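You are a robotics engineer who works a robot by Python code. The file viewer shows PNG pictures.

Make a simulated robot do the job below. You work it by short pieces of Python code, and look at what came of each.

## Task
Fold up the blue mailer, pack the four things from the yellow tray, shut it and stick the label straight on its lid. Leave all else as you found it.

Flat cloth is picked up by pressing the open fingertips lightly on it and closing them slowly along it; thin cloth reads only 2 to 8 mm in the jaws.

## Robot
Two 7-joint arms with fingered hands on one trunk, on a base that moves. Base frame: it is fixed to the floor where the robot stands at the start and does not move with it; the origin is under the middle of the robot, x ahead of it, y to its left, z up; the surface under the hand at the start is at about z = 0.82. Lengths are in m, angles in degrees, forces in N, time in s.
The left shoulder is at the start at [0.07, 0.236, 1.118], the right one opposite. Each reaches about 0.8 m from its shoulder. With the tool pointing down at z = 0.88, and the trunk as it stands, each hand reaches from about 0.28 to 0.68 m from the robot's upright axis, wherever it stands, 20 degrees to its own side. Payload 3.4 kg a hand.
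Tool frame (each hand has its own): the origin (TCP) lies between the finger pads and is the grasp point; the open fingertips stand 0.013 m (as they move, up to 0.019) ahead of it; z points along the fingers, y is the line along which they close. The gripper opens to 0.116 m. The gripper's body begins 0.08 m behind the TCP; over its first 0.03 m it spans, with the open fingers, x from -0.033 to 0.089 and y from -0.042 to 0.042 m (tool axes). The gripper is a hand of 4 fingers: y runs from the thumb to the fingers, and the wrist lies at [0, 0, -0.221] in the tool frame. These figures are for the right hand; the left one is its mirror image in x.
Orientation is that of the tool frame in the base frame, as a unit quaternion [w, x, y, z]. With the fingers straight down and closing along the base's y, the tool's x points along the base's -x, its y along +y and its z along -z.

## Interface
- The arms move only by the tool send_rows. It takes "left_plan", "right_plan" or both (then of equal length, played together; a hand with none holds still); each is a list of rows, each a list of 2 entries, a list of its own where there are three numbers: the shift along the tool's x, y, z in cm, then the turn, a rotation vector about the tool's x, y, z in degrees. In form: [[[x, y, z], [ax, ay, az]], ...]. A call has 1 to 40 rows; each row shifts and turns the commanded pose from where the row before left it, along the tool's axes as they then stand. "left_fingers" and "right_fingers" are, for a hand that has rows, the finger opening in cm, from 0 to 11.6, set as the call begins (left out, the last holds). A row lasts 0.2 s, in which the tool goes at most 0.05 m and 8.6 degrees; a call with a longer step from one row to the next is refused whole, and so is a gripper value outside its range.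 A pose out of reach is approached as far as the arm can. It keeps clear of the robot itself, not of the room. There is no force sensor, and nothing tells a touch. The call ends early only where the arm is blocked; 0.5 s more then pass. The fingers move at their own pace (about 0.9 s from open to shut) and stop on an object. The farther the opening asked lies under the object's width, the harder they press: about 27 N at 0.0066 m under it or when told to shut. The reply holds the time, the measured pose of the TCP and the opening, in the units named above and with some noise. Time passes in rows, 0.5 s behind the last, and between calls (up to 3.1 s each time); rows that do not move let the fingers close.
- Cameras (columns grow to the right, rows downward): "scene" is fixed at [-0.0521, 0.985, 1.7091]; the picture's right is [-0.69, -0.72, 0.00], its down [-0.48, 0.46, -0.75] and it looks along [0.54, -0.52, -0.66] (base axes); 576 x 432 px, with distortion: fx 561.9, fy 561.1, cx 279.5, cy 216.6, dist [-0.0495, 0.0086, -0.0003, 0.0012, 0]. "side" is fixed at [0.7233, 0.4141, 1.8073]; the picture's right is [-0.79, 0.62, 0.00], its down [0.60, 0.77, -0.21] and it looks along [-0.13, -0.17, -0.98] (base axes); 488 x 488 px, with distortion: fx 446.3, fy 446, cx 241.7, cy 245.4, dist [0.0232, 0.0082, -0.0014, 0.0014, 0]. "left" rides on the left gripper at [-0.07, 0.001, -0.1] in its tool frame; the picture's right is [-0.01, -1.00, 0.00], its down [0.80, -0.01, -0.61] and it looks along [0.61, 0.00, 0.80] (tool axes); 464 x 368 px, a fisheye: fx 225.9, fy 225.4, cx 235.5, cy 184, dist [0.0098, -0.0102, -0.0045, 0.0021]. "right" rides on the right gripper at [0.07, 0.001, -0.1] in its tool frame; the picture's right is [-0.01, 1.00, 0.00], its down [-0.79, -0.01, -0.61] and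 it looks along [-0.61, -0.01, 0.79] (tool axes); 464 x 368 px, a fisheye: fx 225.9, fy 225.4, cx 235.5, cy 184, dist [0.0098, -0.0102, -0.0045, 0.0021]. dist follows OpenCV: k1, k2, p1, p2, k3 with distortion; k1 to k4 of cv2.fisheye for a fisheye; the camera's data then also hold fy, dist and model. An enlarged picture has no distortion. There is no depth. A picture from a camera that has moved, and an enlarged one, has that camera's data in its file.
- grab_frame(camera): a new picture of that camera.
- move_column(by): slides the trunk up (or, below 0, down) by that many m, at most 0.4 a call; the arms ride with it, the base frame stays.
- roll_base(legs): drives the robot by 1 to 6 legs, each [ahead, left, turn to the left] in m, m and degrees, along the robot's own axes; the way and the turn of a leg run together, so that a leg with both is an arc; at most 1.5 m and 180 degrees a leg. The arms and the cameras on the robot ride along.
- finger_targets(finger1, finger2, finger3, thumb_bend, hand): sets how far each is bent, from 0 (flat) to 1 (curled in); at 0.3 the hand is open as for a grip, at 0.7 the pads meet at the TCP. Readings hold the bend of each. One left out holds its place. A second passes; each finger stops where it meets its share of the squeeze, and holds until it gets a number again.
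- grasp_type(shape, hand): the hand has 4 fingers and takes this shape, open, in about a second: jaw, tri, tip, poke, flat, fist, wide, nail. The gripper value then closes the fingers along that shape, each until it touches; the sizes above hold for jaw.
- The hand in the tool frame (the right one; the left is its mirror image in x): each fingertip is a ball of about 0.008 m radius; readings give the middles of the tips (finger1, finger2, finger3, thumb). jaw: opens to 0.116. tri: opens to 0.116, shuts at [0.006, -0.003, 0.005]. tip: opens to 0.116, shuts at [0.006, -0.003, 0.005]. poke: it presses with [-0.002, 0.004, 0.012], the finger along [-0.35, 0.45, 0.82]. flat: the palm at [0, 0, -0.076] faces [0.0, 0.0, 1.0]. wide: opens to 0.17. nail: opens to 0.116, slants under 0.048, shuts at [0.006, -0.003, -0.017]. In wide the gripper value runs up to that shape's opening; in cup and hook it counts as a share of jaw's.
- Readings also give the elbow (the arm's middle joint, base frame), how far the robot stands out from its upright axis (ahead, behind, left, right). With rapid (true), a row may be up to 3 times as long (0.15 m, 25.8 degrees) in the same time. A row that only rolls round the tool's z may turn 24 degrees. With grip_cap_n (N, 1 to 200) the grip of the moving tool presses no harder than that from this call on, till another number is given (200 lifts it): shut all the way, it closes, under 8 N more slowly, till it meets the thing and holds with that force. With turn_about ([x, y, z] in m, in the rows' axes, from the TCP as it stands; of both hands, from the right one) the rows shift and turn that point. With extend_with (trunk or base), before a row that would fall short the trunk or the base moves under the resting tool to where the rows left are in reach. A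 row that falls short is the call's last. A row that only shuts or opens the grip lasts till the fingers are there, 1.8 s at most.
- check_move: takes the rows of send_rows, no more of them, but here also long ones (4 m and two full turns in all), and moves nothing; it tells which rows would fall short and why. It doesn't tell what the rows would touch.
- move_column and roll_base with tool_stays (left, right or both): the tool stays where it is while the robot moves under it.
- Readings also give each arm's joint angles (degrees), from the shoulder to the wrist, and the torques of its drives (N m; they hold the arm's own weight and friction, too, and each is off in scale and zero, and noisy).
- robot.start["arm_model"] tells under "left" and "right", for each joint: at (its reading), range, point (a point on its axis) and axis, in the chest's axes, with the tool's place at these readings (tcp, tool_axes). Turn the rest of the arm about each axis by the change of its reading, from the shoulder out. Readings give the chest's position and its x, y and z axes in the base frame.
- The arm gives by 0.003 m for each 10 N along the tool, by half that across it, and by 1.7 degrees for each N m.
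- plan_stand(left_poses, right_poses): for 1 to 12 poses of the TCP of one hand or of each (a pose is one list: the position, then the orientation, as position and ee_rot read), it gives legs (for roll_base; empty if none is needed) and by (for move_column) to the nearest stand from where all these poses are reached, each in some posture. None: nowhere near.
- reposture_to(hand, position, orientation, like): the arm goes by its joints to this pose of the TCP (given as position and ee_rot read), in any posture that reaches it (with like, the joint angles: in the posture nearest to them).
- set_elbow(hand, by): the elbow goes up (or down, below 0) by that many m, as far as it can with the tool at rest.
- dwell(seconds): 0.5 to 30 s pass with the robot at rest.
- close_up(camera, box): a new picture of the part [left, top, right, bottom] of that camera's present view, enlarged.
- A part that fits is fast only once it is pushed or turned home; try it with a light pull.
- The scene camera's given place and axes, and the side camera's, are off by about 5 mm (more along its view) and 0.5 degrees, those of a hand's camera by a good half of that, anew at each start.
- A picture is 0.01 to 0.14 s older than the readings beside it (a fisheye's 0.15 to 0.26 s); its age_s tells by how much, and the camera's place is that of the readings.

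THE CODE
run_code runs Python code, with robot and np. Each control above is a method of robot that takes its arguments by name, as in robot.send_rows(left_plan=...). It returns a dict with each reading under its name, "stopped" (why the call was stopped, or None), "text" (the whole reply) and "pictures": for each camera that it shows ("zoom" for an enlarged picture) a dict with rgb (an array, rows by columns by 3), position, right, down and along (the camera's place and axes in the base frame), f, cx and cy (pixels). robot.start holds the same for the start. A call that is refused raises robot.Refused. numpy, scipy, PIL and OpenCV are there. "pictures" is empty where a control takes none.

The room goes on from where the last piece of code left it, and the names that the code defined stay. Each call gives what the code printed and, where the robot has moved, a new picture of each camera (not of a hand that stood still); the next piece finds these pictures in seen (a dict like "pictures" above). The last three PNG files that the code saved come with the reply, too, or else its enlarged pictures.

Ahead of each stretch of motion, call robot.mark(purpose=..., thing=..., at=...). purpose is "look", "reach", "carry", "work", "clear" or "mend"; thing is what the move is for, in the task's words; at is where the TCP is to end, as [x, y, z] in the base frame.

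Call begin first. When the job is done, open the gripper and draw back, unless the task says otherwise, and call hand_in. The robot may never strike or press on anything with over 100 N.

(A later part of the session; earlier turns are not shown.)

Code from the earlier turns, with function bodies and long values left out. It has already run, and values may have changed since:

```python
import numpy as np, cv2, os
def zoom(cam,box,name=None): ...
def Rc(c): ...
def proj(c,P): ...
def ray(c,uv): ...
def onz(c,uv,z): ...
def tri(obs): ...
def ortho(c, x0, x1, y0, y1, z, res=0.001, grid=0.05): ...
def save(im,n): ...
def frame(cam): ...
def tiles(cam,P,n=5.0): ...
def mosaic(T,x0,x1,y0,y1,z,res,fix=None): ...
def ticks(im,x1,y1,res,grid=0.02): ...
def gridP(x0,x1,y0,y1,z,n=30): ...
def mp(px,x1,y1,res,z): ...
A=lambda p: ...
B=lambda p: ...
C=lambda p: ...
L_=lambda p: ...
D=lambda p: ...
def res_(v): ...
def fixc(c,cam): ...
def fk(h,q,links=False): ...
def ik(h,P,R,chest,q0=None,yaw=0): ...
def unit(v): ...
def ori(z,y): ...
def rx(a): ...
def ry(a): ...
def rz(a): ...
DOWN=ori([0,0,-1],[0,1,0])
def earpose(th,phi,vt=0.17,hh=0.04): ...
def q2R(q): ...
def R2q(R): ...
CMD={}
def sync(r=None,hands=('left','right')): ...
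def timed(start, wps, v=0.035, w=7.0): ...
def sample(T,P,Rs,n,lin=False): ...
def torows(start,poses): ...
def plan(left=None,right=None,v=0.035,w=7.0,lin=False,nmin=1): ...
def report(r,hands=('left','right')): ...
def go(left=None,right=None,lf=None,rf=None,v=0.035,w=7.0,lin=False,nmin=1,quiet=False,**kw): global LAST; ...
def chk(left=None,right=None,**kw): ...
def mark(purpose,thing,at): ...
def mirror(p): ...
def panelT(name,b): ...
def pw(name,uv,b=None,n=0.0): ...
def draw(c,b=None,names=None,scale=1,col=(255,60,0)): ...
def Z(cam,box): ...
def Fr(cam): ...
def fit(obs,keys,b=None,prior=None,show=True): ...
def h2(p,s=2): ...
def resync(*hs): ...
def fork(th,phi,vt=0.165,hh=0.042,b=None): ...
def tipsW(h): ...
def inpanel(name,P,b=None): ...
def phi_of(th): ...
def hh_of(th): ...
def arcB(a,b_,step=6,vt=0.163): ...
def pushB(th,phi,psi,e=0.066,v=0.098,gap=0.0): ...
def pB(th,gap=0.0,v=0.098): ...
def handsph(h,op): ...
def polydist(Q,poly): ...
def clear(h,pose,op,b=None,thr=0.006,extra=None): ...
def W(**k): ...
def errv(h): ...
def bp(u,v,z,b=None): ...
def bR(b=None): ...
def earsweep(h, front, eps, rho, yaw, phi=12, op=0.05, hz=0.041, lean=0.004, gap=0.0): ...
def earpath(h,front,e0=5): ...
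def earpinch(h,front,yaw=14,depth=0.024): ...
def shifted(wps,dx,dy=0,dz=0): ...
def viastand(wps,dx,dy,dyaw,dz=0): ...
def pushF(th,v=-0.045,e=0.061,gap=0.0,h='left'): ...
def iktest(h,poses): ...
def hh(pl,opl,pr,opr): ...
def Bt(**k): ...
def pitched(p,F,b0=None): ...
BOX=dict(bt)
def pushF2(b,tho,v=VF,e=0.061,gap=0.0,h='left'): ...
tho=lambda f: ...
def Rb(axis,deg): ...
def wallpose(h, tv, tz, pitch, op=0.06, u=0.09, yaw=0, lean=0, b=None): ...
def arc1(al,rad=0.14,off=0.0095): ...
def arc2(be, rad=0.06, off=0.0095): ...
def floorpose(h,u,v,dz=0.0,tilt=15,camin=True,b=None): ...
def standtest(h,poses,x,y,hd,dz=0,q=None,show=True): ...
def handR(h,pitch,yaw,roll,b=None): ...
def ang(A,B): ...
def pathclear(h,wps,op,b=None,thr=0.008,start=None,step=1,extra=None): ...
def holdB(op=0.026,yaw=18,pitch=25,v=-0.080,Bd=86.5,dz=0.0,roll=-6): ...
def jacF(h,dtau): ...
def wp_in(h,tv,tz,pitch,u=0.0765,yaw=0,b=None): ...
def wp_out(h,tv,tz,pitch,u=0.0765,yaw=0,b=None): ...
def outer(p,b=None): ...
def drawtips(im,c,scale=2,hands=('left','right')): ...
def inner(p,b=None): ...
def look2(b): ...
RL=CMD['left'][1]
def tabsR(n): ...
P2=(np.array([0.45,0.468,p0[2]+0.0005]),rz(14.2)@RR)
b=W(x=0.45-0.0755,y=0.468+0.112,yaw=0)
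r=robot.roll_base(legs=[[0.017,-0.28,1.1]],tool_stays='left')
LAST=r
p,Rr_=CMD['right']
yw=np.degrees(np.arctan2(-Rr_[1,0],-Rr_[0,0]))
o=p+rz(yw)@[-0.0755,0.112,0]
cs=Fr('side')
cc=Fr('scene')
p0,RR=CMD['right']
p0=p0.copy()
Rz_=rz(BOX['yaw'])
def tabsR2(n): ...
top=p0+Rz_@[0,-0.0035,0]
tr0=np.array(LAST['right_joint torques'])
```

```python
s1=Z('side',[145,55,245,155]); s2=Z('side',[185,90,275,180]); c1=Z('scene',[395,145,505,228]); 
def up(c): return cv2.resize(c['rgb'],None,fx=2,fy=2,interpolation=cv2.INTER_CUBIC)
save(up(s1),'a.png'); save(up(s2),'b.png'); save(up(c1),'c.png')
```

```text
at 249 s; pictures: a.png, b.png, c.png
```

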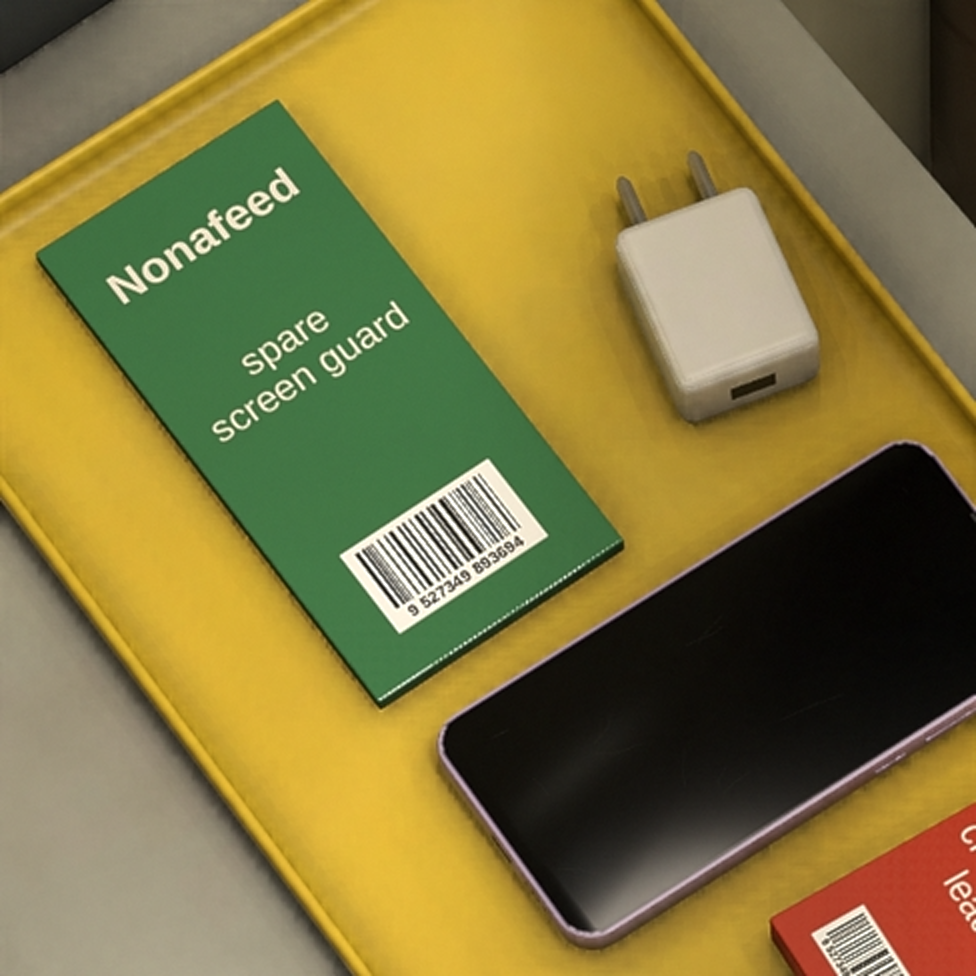

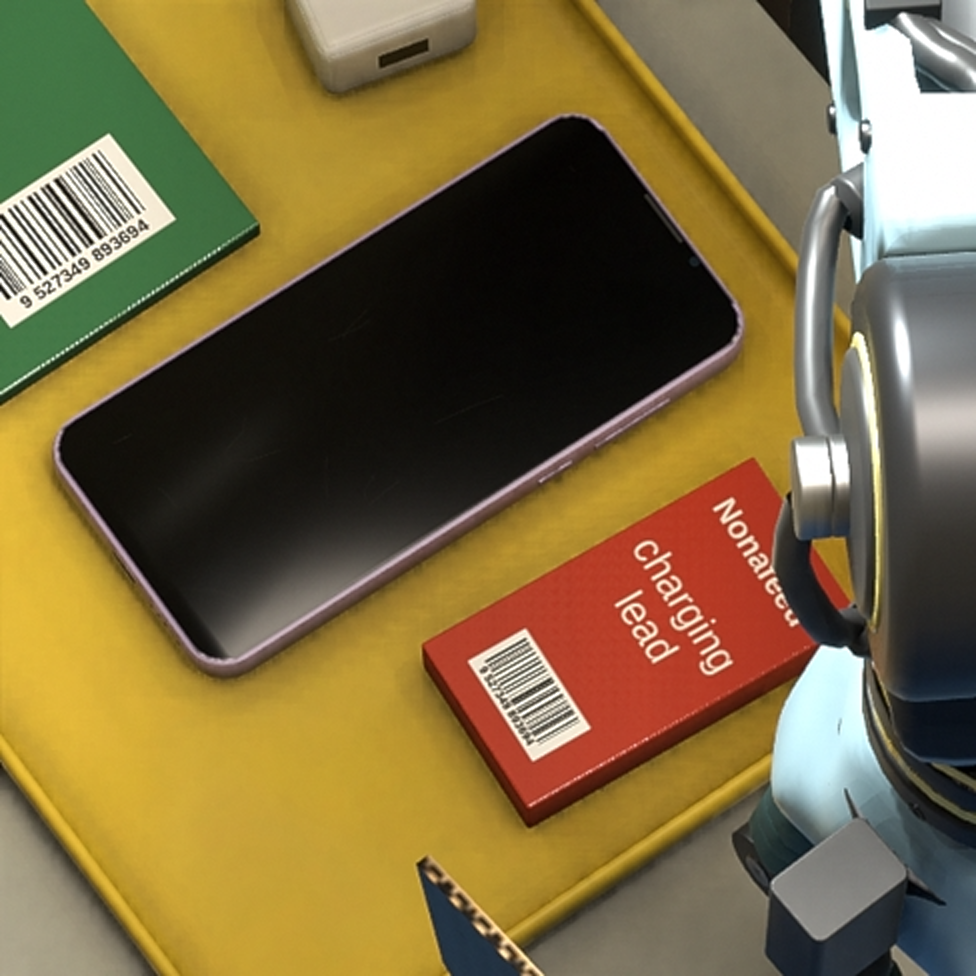

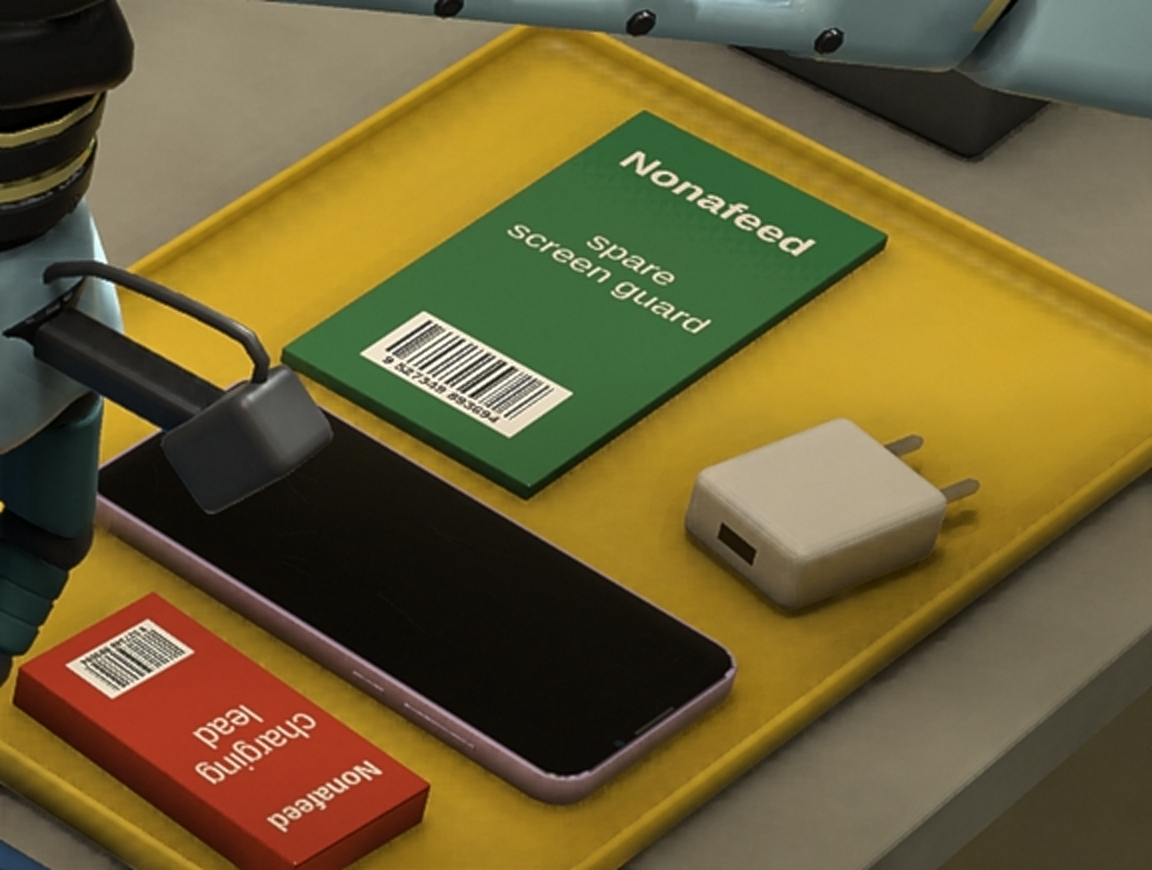

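```python
def T2(ca,pa,cb,pb):
    p,e=tri([(ca,h2(pa)),(cb,h2(pb))]); return p,e
for nm,a,b_ in[('pack far-left',(379,699),(281,351)),('pack far-right',(37,255),(644,110)),('pack near-right',(277,100),(887,238)),('pack near-left',(623,541),(527,487)),('pack near-left bottom',(624,549),(527,499)),('pack farleft bottom',(381,708),(281,362)),('chg usb',(753,386),(737,544)),('prong1',(623,178),(922,441)),('prong2',(695,152),(978,484)),('chg near-left top',(817,333),(803,556)),('chg far-left top',(678,382),(695,473)),('chg far-right top',(616,232),(840,418)),('chg near-right top',(750,186),(948,499))]:
    p,e=T2(s1,a,c1,b_); print(nm,p.round(4),np.round(e,4))
for nm,a,b_ in[('red far-right',(423,645),(154,592)),('red far-left',(527,808),(20,670)),('red far-left bottom',(529,827),(13,709)),('red near-right',(753,458),(431,787)),('phone cam',(694,262),(619,744))]:
    p,e=T2(s2,a,c1,b_); print(nm,p.round(4),np.round(e,4))
for px in[(80,414),(545,122),(610,135),(737,300),(725,349),(245,656),(190,650),(58,466)]: print(onz(s2,h2(px),0.8325).round(4))
print('tray floor?')
```

```text
pack far-left [ 0.5232 -0.0654  0.828 ] [0.0007 0.0007]
pack far-right [ 0.5186 -0.2156  0.8292] [0.0002 0.0002]
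pack near-right [ 0.4456 -0.2141  0.8282] [0.0002 0.0002]
pack near-left [ 0.4505 -0.0626  0.8289] [0.0001 0.0001]
pack near-left bottom [ 0.4502 -0.063   0.8249] [0.0002 0.0002]
pack farleft bottom [ 0.5231 -0.0655  0.8243] [0.0002 0.0002]
chg usb [ 0.4012 -0.0739  0.8342] [0. 0.]
prong1 [ 0.392  -0.1393  0.8346] [0. 0.]
prong2 [ 0.3736 -0.1337  0.8352] [0. 0.]
chg near-left top [ 0.3834 -0.0707  0.8433] [0.0004 0.0004]
chg far-left top [ 0.4183 -0.0812  0.8421] [0.0009 0.0009]
chg far-right top [ 0.4057 -0.123   0.843 ] [0.0007 0.0007]
chg near-right top [ 0.3715 -0.1132  0.8433] [0. 0.]
red far-right [0.4842 0.0417 0.8355] [0.0001 0.0001]
red far-left [0.4893 0.0849 0.8341] [0.0001 0.0001]
red far-left bottom [0.489  0.0849 0.8225] [0.0003 0.0003]
red near-right [0.4007 0.051  0.8348] [0.0001 0.0001]
phone cam [0.381  0.0053 0.8324] [0.0001 0.0001]
[ 0.5097 -0.0488  0.8325]
[ 0.3862 -0.0418  0.8325]
[ 0.3767 -0.0304  0.8325]
[0.3793 0.0184 0.8325]
[0.3887 0.026  0.8325]
[0.5155 0.019  0.8325]
[0.5241 0.0105 0.8325]
[ 0.5209 -0.0418  0.8325]
tray floor?
at 249 s; pictures: none, as the robot has not moved
```

```python
PK=np.array([0.4845,-0.1394]); Rpk=rz(90-1.8)@DOWN
def P3(xy,z): return np.array([xy[0],xy[1],z])
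print(Rpk.round(2))
wp=[(CMD['right'][0]+[0,-0.008,0.03],CMD['right'][1]),(np.array([0.468,0.08,0.94]),rz(30)@DOWN),(np.array([0.482,-0.09,0.905]),rz(78)@DOWN),(P3(PK+[0,0.001],0.862),Rpk)]
pathclear('right',wp,0.085); r=chk(right=wp)
if 'every row' in r['text']:
    mark('reach','spare screen guard',P3(PK,0.836))
    go(right=wp,rf=8.5)
    print(LAST['right_fingertips'])
    s1=Z('side',[145,55,245,155]); save(drawtips(up(s1),s1),'a.png'); c1=Z('scene',[395,135,505,218]); save(drawtips(up(c1),c1),'b.png')
    cr=Fr('right'); im=up(cr)
    PKC=np.array([[0.5232,-0.0654,0.8285],[0.5186,-0.2156,0.8285],[0.4456,-0.2141,0.8285],[0.4505,-0.0626,0.8285]])
    def poly(im,c,P,scale=2,col=(255,0,255)):
        P=np.vstack([P,P[:1]]); Q=np.concatenate([np.linspace(P[i],P[i+1],12) for i in range(len(P)-1)]); uv=(proj(c,Q)+0.5)*scale-0.5
        cv2.polylines(im,[np.round(uv*8).astype(np.int32)],False,col,1,cv2.LINE_AA,3); return im
    save(poly(im,cr,PKC),'c.png')
```

```text
[[-0.03 -1.    0.  ]
 [-1.    0.03  0.  ]
 [ 0.    0.   -1.  ]]
14 every row is in reach
right fingertips at the last pose, as now bent (base frame): [[0.479, -0.158, 0.859], [0.483, -0.12, 0.858], [0.492, -0.12, 0.858], [0.488, -0.158, 0.859]]
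rows 14
t 252.8 stopped None
  left [0.407  0.6305 0.9503] err mm [-0.9 -1.2 -0.6] deg [ 0.1 -0.1  0. ] open 0.0001 q [79, 70, -69, 110, 90, -102, -64]
  right [ 0.4846 -0.1395  0.8633] err mm [ 0.1 -1.1  1.3] deg [0.1 0.1 0.1] open 0.0843 q [72, 62, -70, 71, 81, -91, -171]
[[0.0194, 0.0502, 0.004], [-0.019, 0.0498, 0.0064], [-0.019, -0.0494, 0.0051], [0.0188, -0.0515, 0.0051]]
at 253 s; pictures: scene, right, side, a.png, b.png, c.png
```

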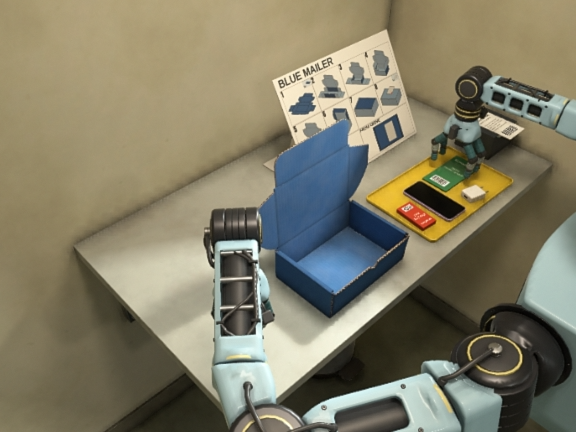

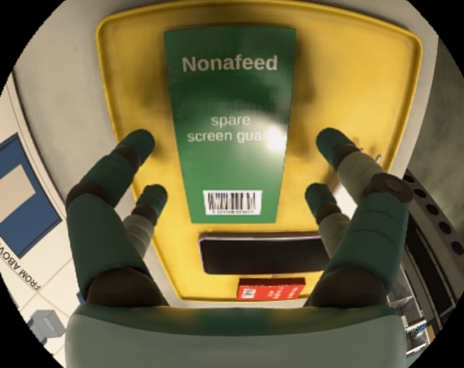

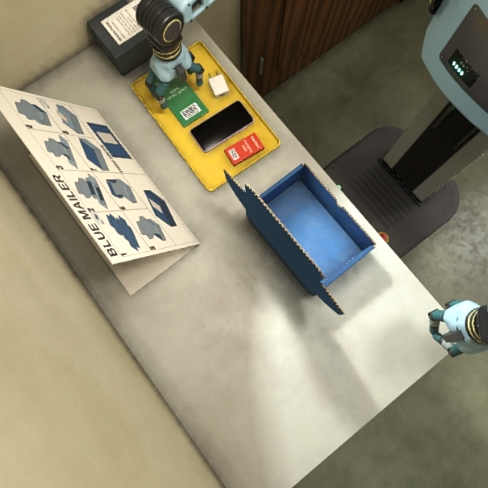

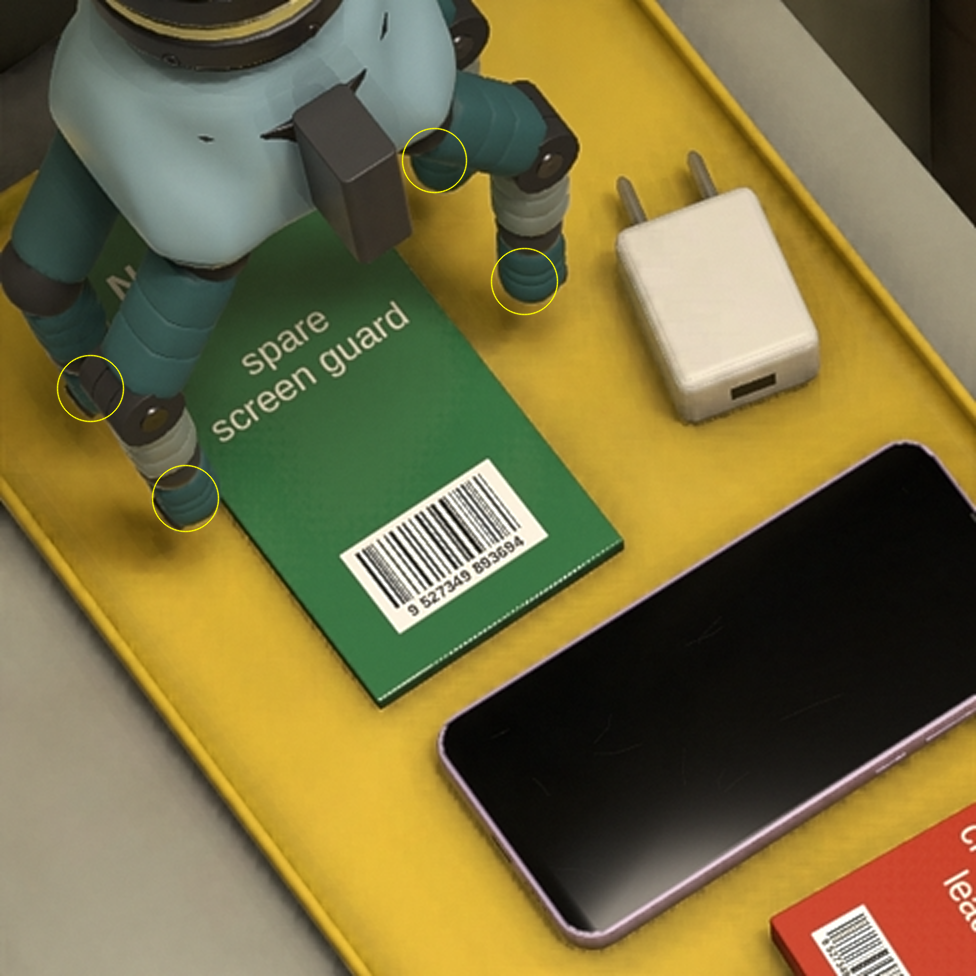

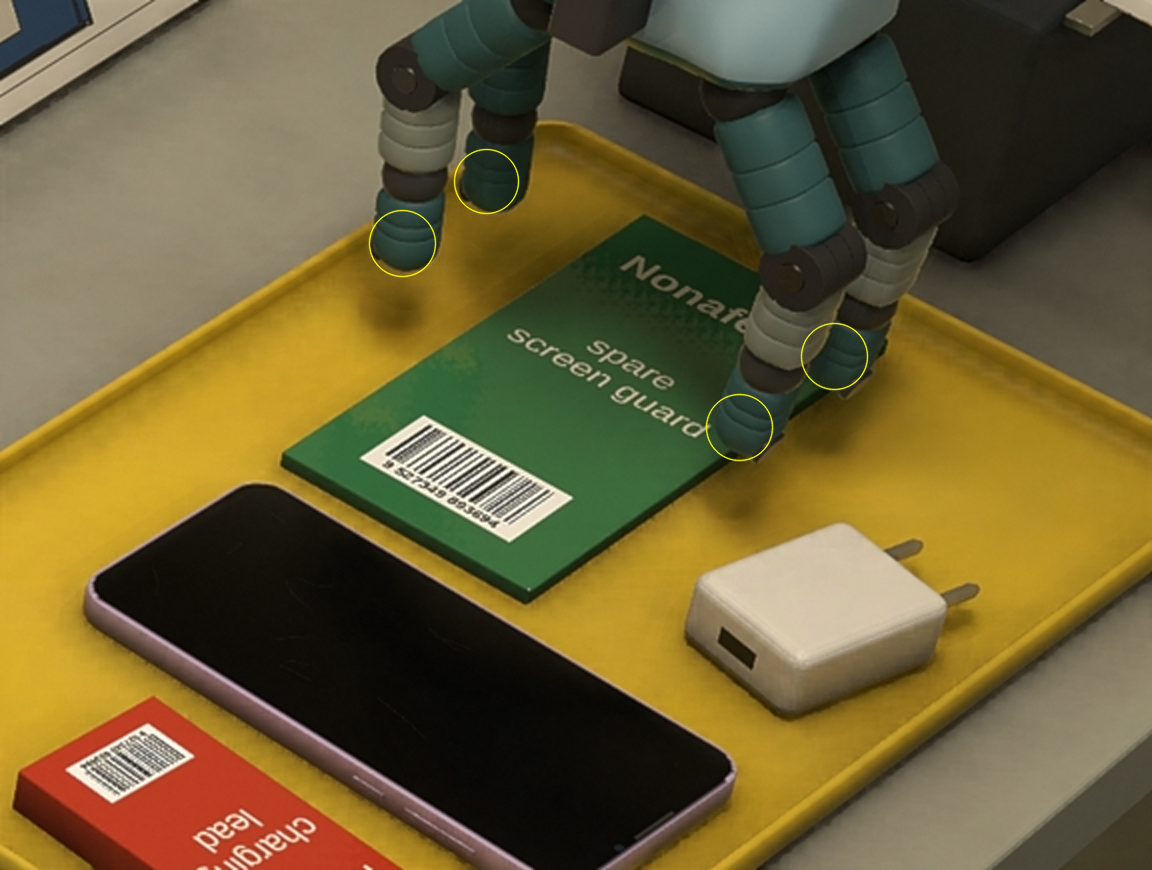

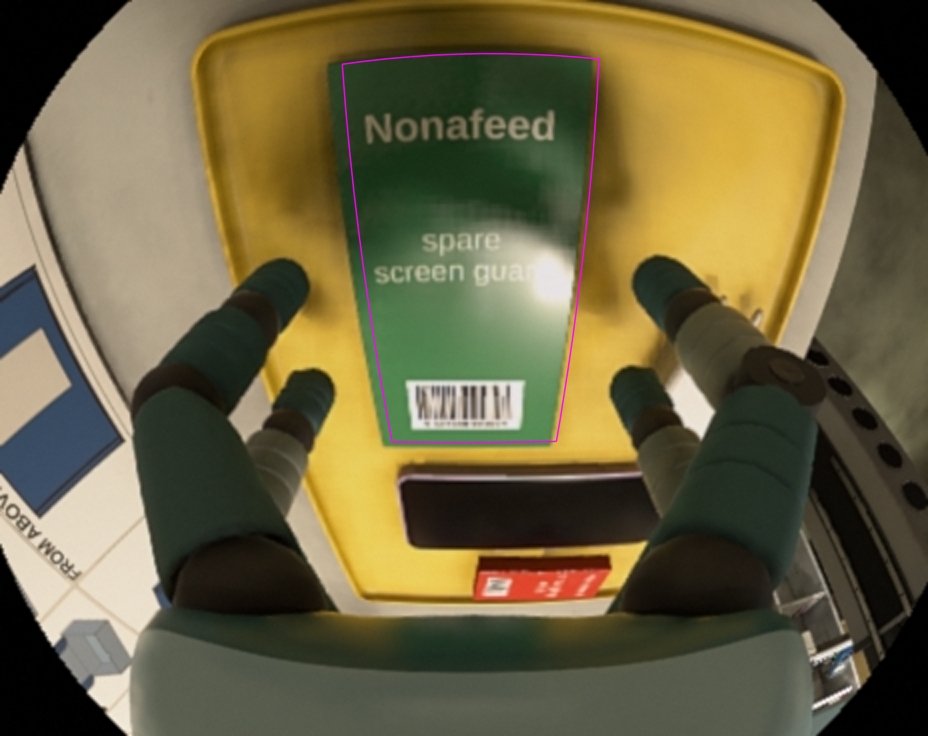

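```python
PK2=PK+[0.0018,0.001]; resync('right'); tr0=np.array(LAST['right_joint torques'])
wp=[(P3(PK2,0.845),Rpk,0.015),(P3(PK2,0.835),Rpk,0.005)]
r=chk(right=wp)
mark('reach','spare screen guard',P3(PK2,0.835))
go(right=wp); print(jacF('right',np.array(LAST['right_joint torques'])-tr0).round(1),tipsW('right').round(4))
go(right=[(P3(PK2,0.835),Rpk)],rf=6.2,grip_cap_n=10,nmin=6); print(jacF('right',np.array(LAST['right_joint torques'])-tr0).round(1),tipsW('right').round(4),LAST['right_fingertips'])
c1=Z('scene',[410,140,506,212]); save(up(c1),'b.png')
```

```text
4 every row is in reach
right fingertips at the last pose, as now bent (base frame): [[0.436, -0.156, 0.83], [0.437, -0.118, 0.829], [0.537, -0.121, 0.829], [0.537, -0.159, 0.828]]
rows 4
t 253.9 stopped None
  left [0.4067 0.6307 0.9505] err mm [-1.2 -1.  -0.4] deg [ 0.1 -0.1  0. ] open 0.0001 q [79, 70, -69, 110, 90, -102, -64]
  right [ 0.4875 -0.1376  0.8368] err mm [1.2 0.8 1.8] deg [ 0.2 -0.   0. ] open 0.0843 q [69, 61, -71, 70, 80, -87, -171]
[ 1.2 -0.4  4. ] [[ 0.4367 -0.1554  0.8327]
 [ 0.4383 -0.117   0.8305]
 [ 0.5375 -0.1201  0.8318]
 [ 0.5384 -0.158   0.8316]]
rows 6
t 255.4 stopped None
  left [0.4076 0.631  0.9491] err mm [-0.3 -0.7 -1.8] deg [ 0.1 -0.1  0. ] open 0.0001 q [79, 70, -69, 109, 90, -102, -64]
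  right [ 0.4867 -0.136   0.8377] err mm [0.4 2.4 2.7] deg [ 0.2 -0.   0. ] open 0.0684 q [69, 61, -71, 70, 80, -88, -171]
[-0.1  0.7  8.2] [[ 0.4452 -0.1533  0.833 ]
 [ 0.4458 -0.1155  0.8324]
 [ 0.5289 -0.1183  0.8332]
 [ 0.5278 -0.1564  0.8328]] [[0.0186, 0.0409, 0.0046], [-0.0192, 0.0415, 0.0054], [-0.019, -0.0416, 0.0046], [0.0191, -0.0417, 0.0048]]
at 255 s; pictures: scene, right, side, b.png
```

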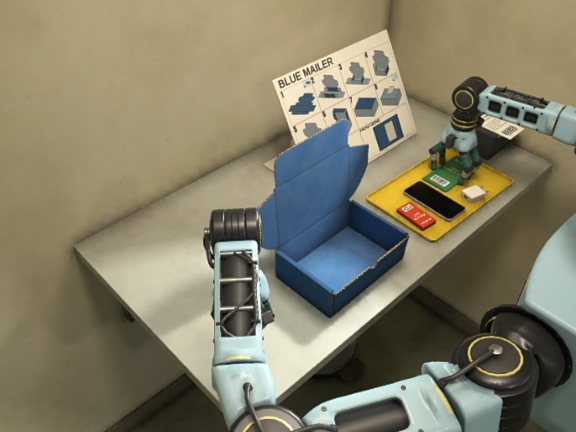

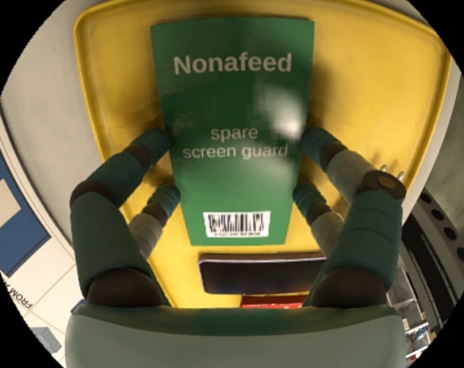

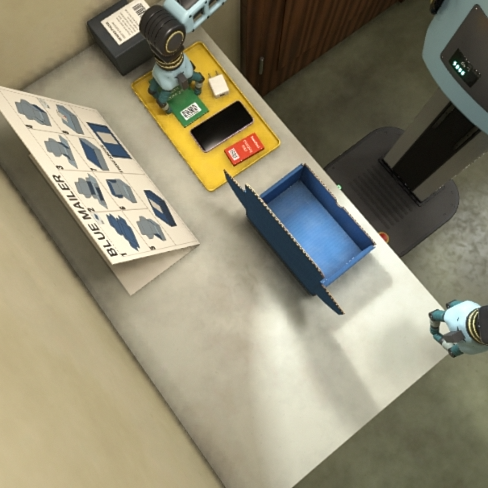

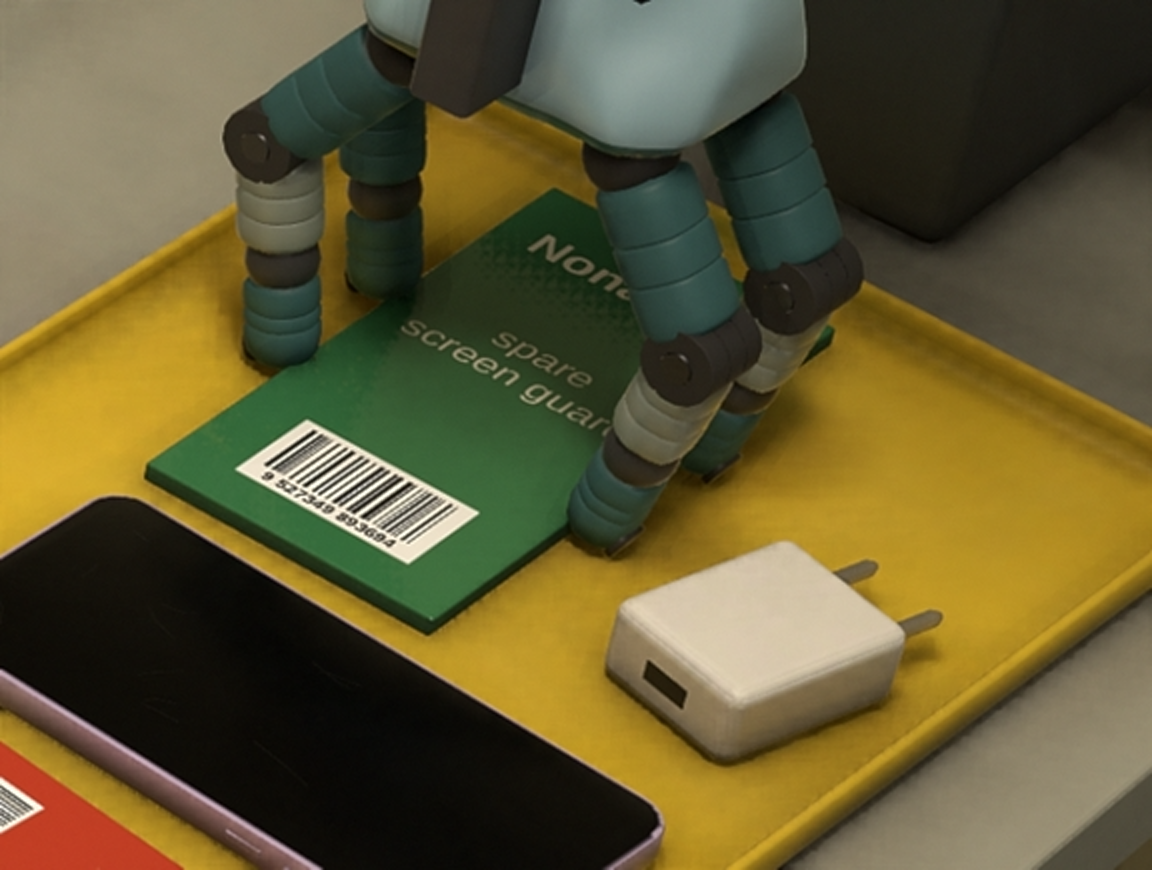

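```python
mark('carry','spare screen guard',bp(0.083,0,0.016))
go(right=[(P3(PK2,0.843),Rpk,0.004),(P3(PK2,0.858),Rpk,0.008)]); print(LAST['right_fingertips'])
c1=Z('scene',[410,135,506,207]); save(up(c1),'b.png')
```

```text
rows 4
t 256.8 stopped None
  left [0.4074 0.6314 0.9509] err mm [-0.5 -0.3  0. ] deg [ 0.1 -0.1  0. ] open 0.0001 q [80, 70, -69, 109, 90, -102, -64]
  right [ 0.4864 -0.1383  0.8571] err mm [ 0.1  0.1 -0.9] deg [ 0.2 -0.   0. ] open 0.0612 q [74, 62, -74, 71, 83, -89, -171]
[[0.0194, 0.0384, 0.0048], [-0.0192, 0.0378, 0.0052], [-0.0193, -0.0393, 0.0053], [0.0191, -0.0386, 0.0053]]
at 257 s; pictures: scene, right, side, b.png
```

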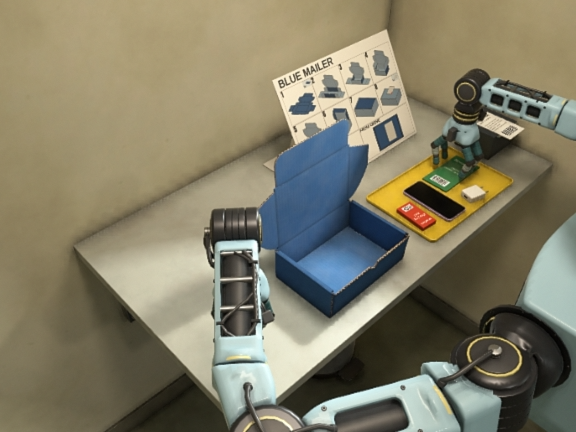

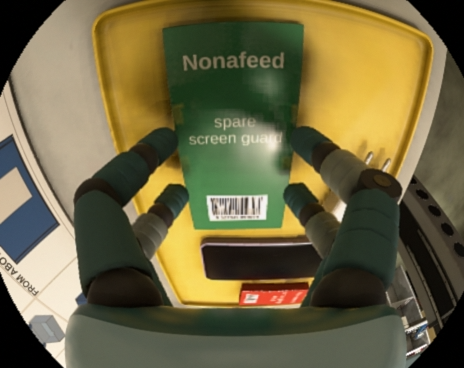

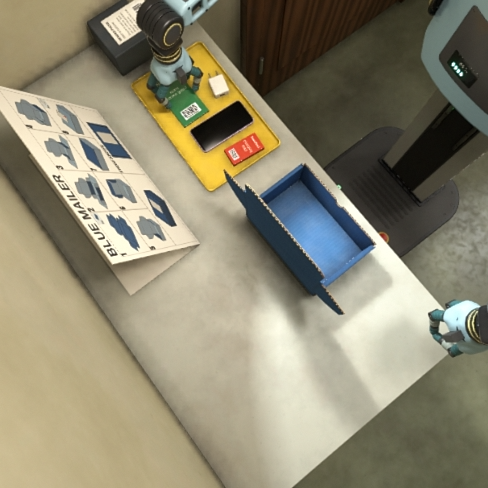

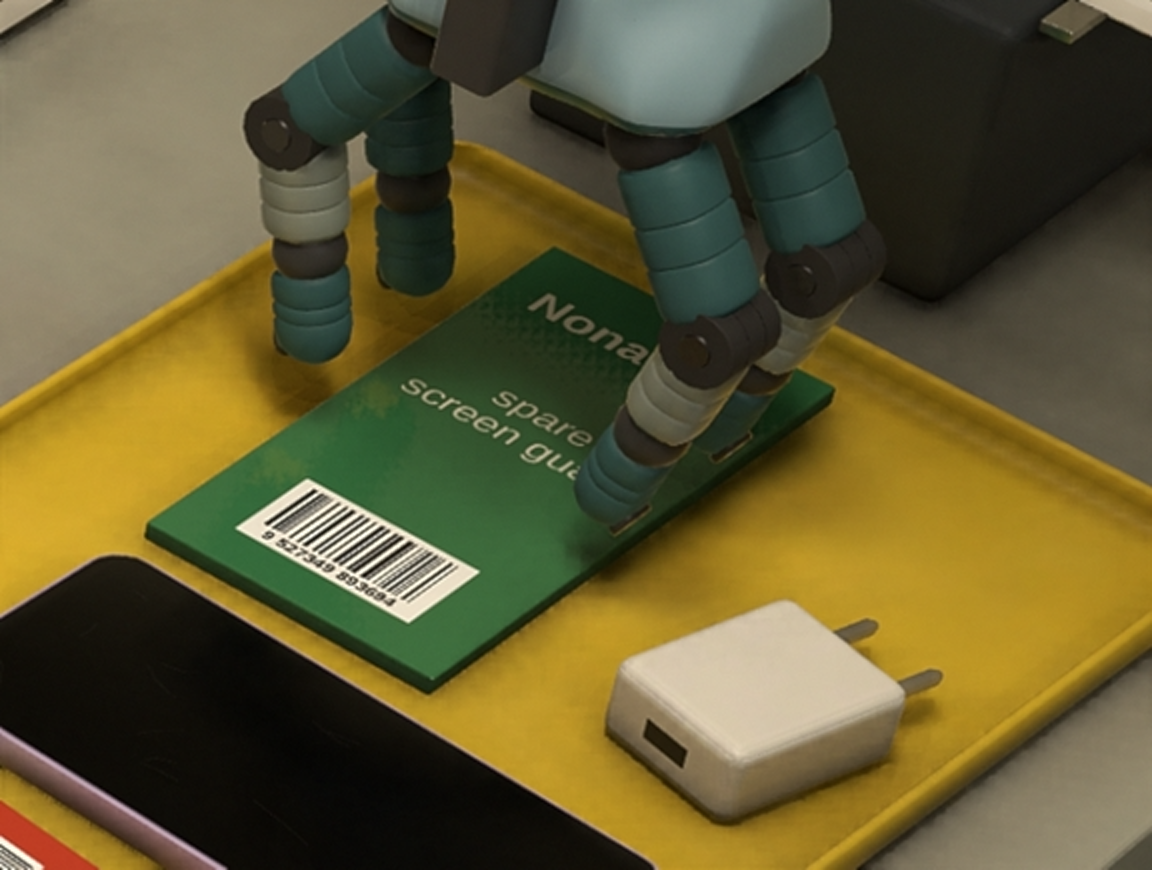

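```python
mark('mend','spare screen guard',P3(PK2,0.858))
r=robot.grasp_type(shape='nail',hand='right'); LAST=r; print(r['right_opening'],r['right_bend'],r['right_fingertips'])
c1=Z('scene',[415,125,511,197]); save(drawtips(up(c1),c1),'b.png'); save(up(Fr('right')),'a.png')
```

```text
0.1149 [0.31, 0.3, 0.3, 0.31] [[0.0186, 0.0653, 0.0052], [-0.0192, 0.0663, 0.0051], [-0.0183, -0.0649, 0.0058], [0.0192, -0.0643, 0.0046]]
at 258 s; pictures: scene, right, side, b.png, a.png
```

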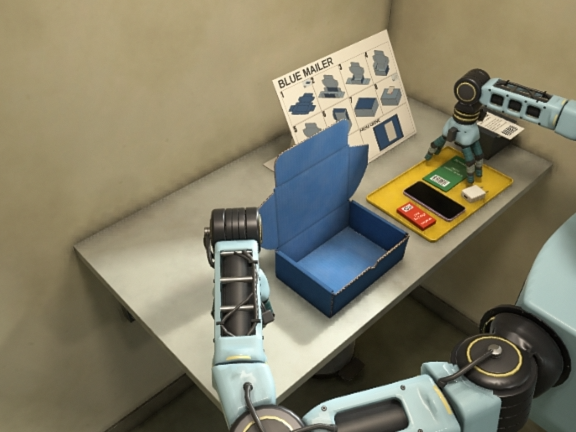

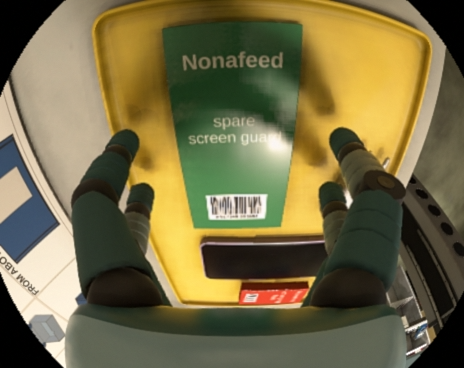

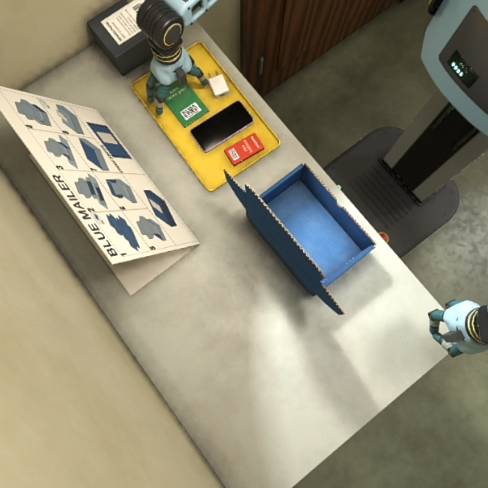

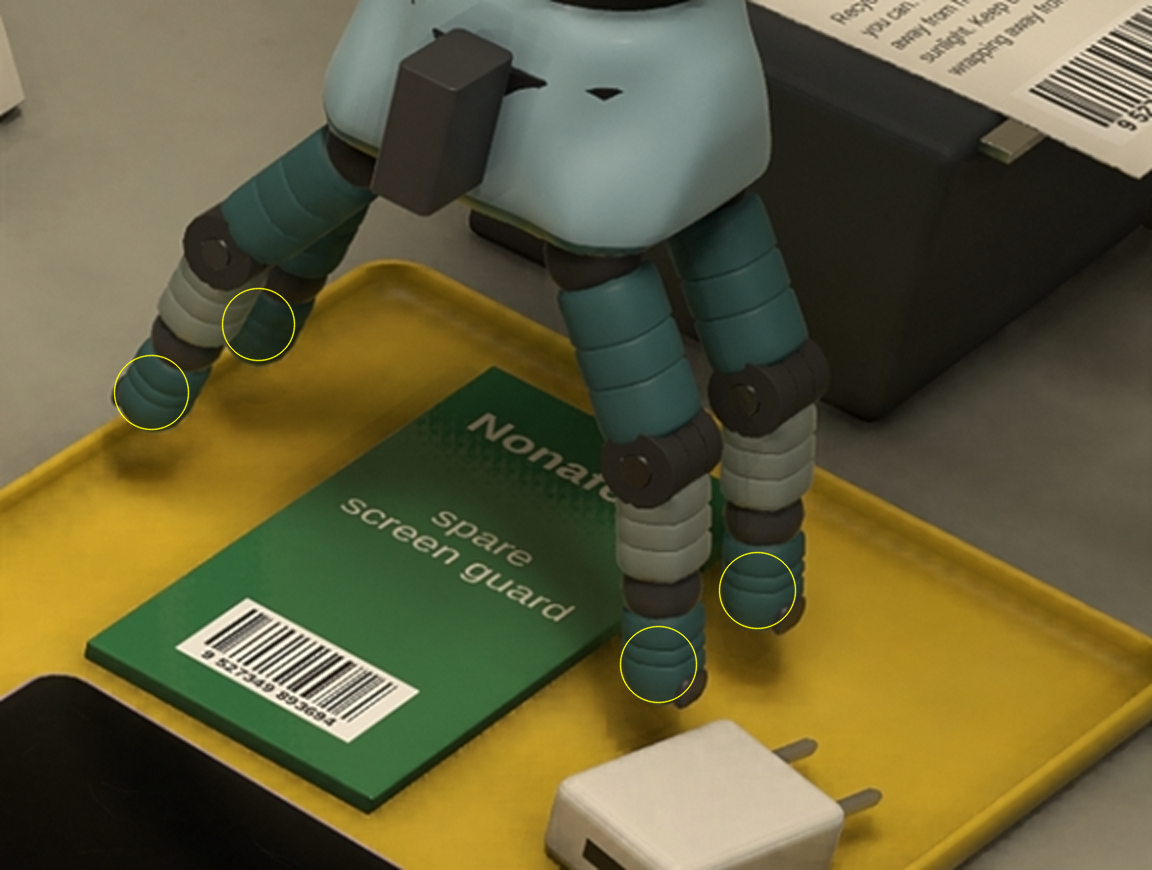

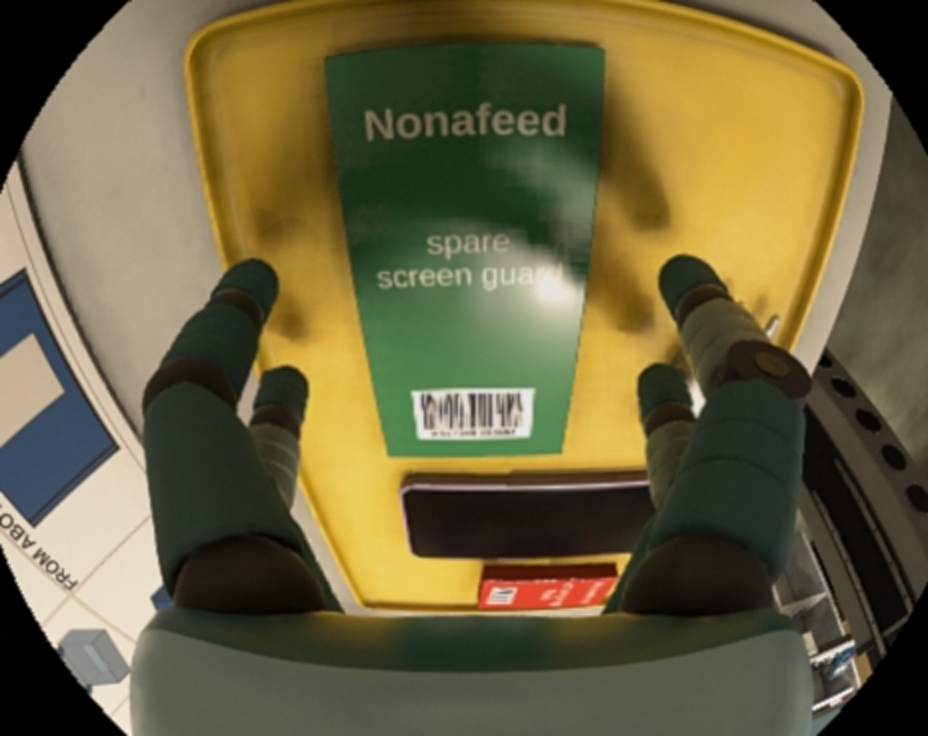

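```python
PH=np.array([0.420,-0.0098]); Rph=rz(-3.2)@DOWN
mark('reach','phone',P3(PH,0.836))
r=robot.grasp_type(shape='jaw',hand='right'); LAST=r; resync('right')
wp=[(np.array([0.478,-0.12,0.878]),rz(70)@DOWN),(np.array([0.435,-0.04,0.882]),rz(15)@DOWN),(P3(PH,0.858),Rph)]
go(right=wp,rf=7.7,grip_cap_n=200); print(LAST['right_fingertips'])
cr=Fr('right'); im=up(cr)
PHC=np.array([[0.450,-0.0115,0.8325]])+np.array([[0.0725,0.034,0],[0.0725,-0.034,0],[-0.0725,-0.034,0],[-0.0725,0.034,0]])@rz(-3.2).T
save(poly(im,cr,PHC),'c.png'); c1=Z('scene',[395,150,491,222]); save(drawtips(up(c1),c1),'b.png')
```

```text
rows 14
t 261.9 stopped None
  left [0.4074 0.6315 0.9507] err mm [-0.5 -0.2 -0.2] deg [ 0.1 -0.1  0. ] open 0.0001 q [80, 70, -69, 109, 90, -102, -64]
  right [ 0.422  -0.0087  0.8582] err mm [2.  1.1 0.2] deg [-0.1  0.1  0.1] open 0.0761 q [69, 67, -72, 104, 82, -91, -51]
[[0.0186, 0.0459, 0.0035], [-0.0191, 0.0477, 0.0044], [-0.0194, -0.0461, 0.0036], [0.0181, -0.0467, 0.0044]]
at 262 s; pictures: scene, right, side, c.png, b.png
```

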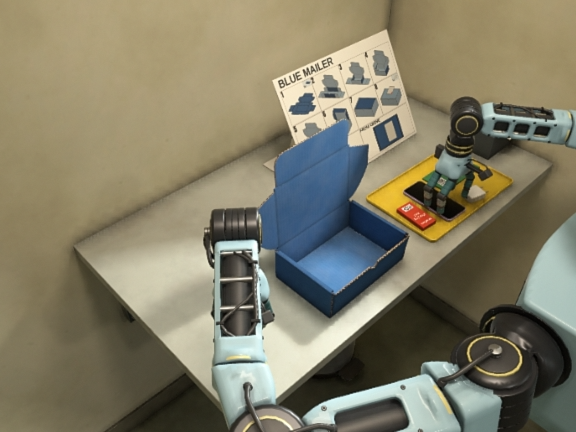

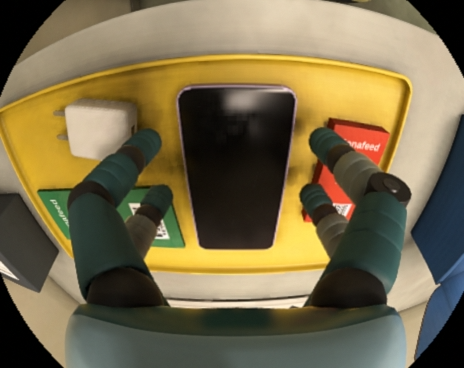

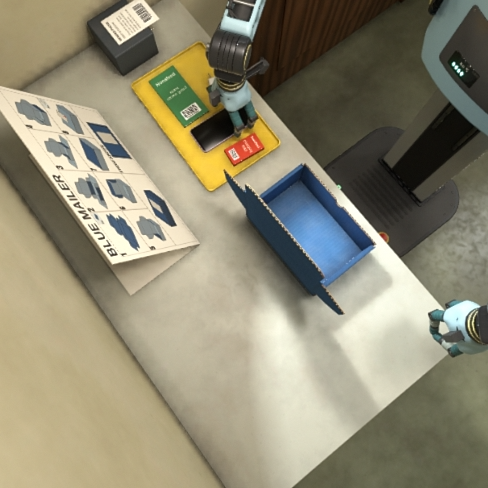

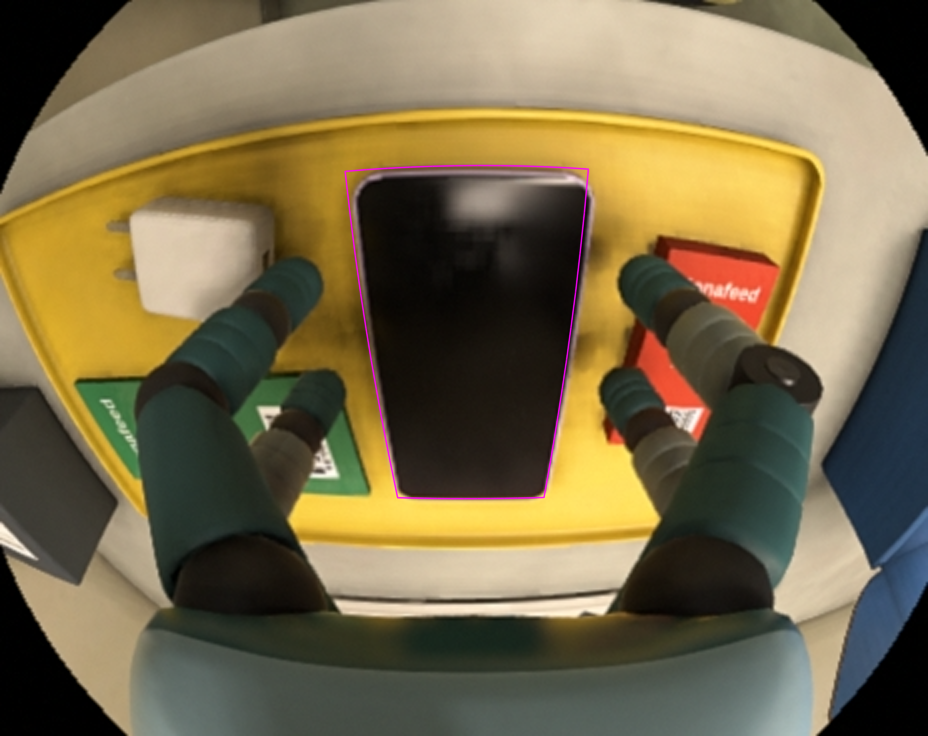

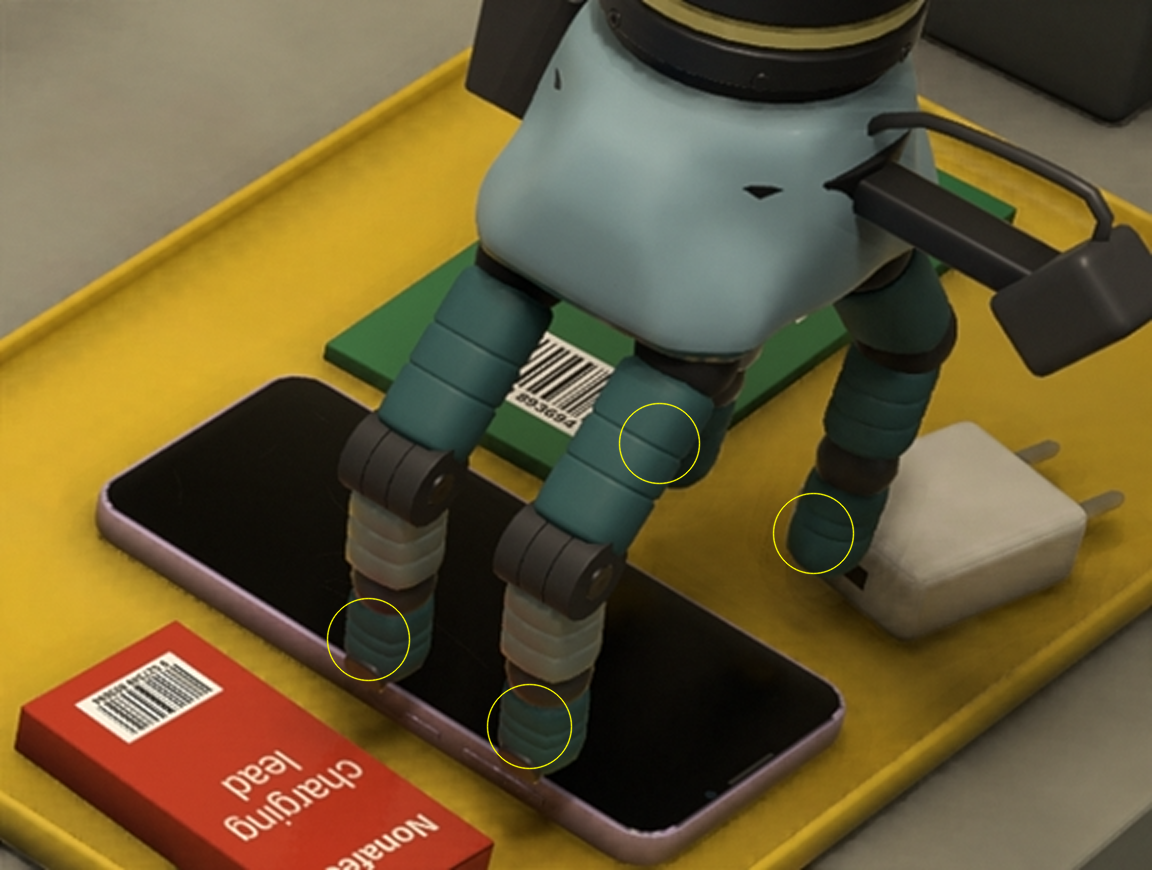

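```python
tr0=np.array(LAST['right_joint torques'])
mark('reach','phone',P3(PH,0.8355))
go(right=[(P3(PH,0.844),Rph,0.014),(P3(PH,0.8352),Rph,0.005)],quiet=True); print(errv('right').round(1),jacF('right',np.array(LAST['right_joint torques'])-tr0).round(1),tipsW('right').round(4))
go(right=[(P3(PH,0.8352),Rph)],rf=5.0,grip_cap_n=16,nmin=5,quiet=True); print(LAST['right_opening'],LAST['right_fingertips'])
mark('carry','phone',bp(0.085,-0.03,0.016))
go(right=[(P3(PH,0.843),Rph,0.004),(P3(PH,0.858),Rph,0.008)]); print(LAST['right_fingertips'])
c1=Z('scene',[395,150,491,222]); save(up(c1),'b.png')
```

```text
[0.5 1.1 0.4] [2.1 1.  1. ] [[ 0.4042  0.0381  0.832 ]
 [ 0.442   0.038   0.8311]
 [ 0.4376 -0.0557  0.8321]
 [ 0.4001 -0.0544  0.8313]]
0.0637 [[0.0188, 0.0399, 0.0035], [-0.019, 0.04, 0.0048], [-0.0191, -0.0399, 0.004], [0.0198, -0.0389, 0.0034]]
rows 4
t 265.3 stopped None
  left [0.4074 0.6315 0.9507] err mm [-0.5 -0.2 -0.2] deg [ 0.1 -0.1  0. ] open 0.0001 q [80, 70, -69, 110, 90, -102, -64]
  right [ 0.4205 -0.0093  0.8583] err mm [0.5 0.5 0.3] deg [0.  0.3 0.5] open 0.0638 q [68, 67, -72, 105, 82, -91, -52]
[[0.0189, 0.0404, 0.0047], [-0.019, 0.04, 0.0048], [-0.018, -0.0399, 0.0051], [0.0198, -0.0389, 0.0034]]
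at 265 s; pictures: scene, right, side, b.png
```

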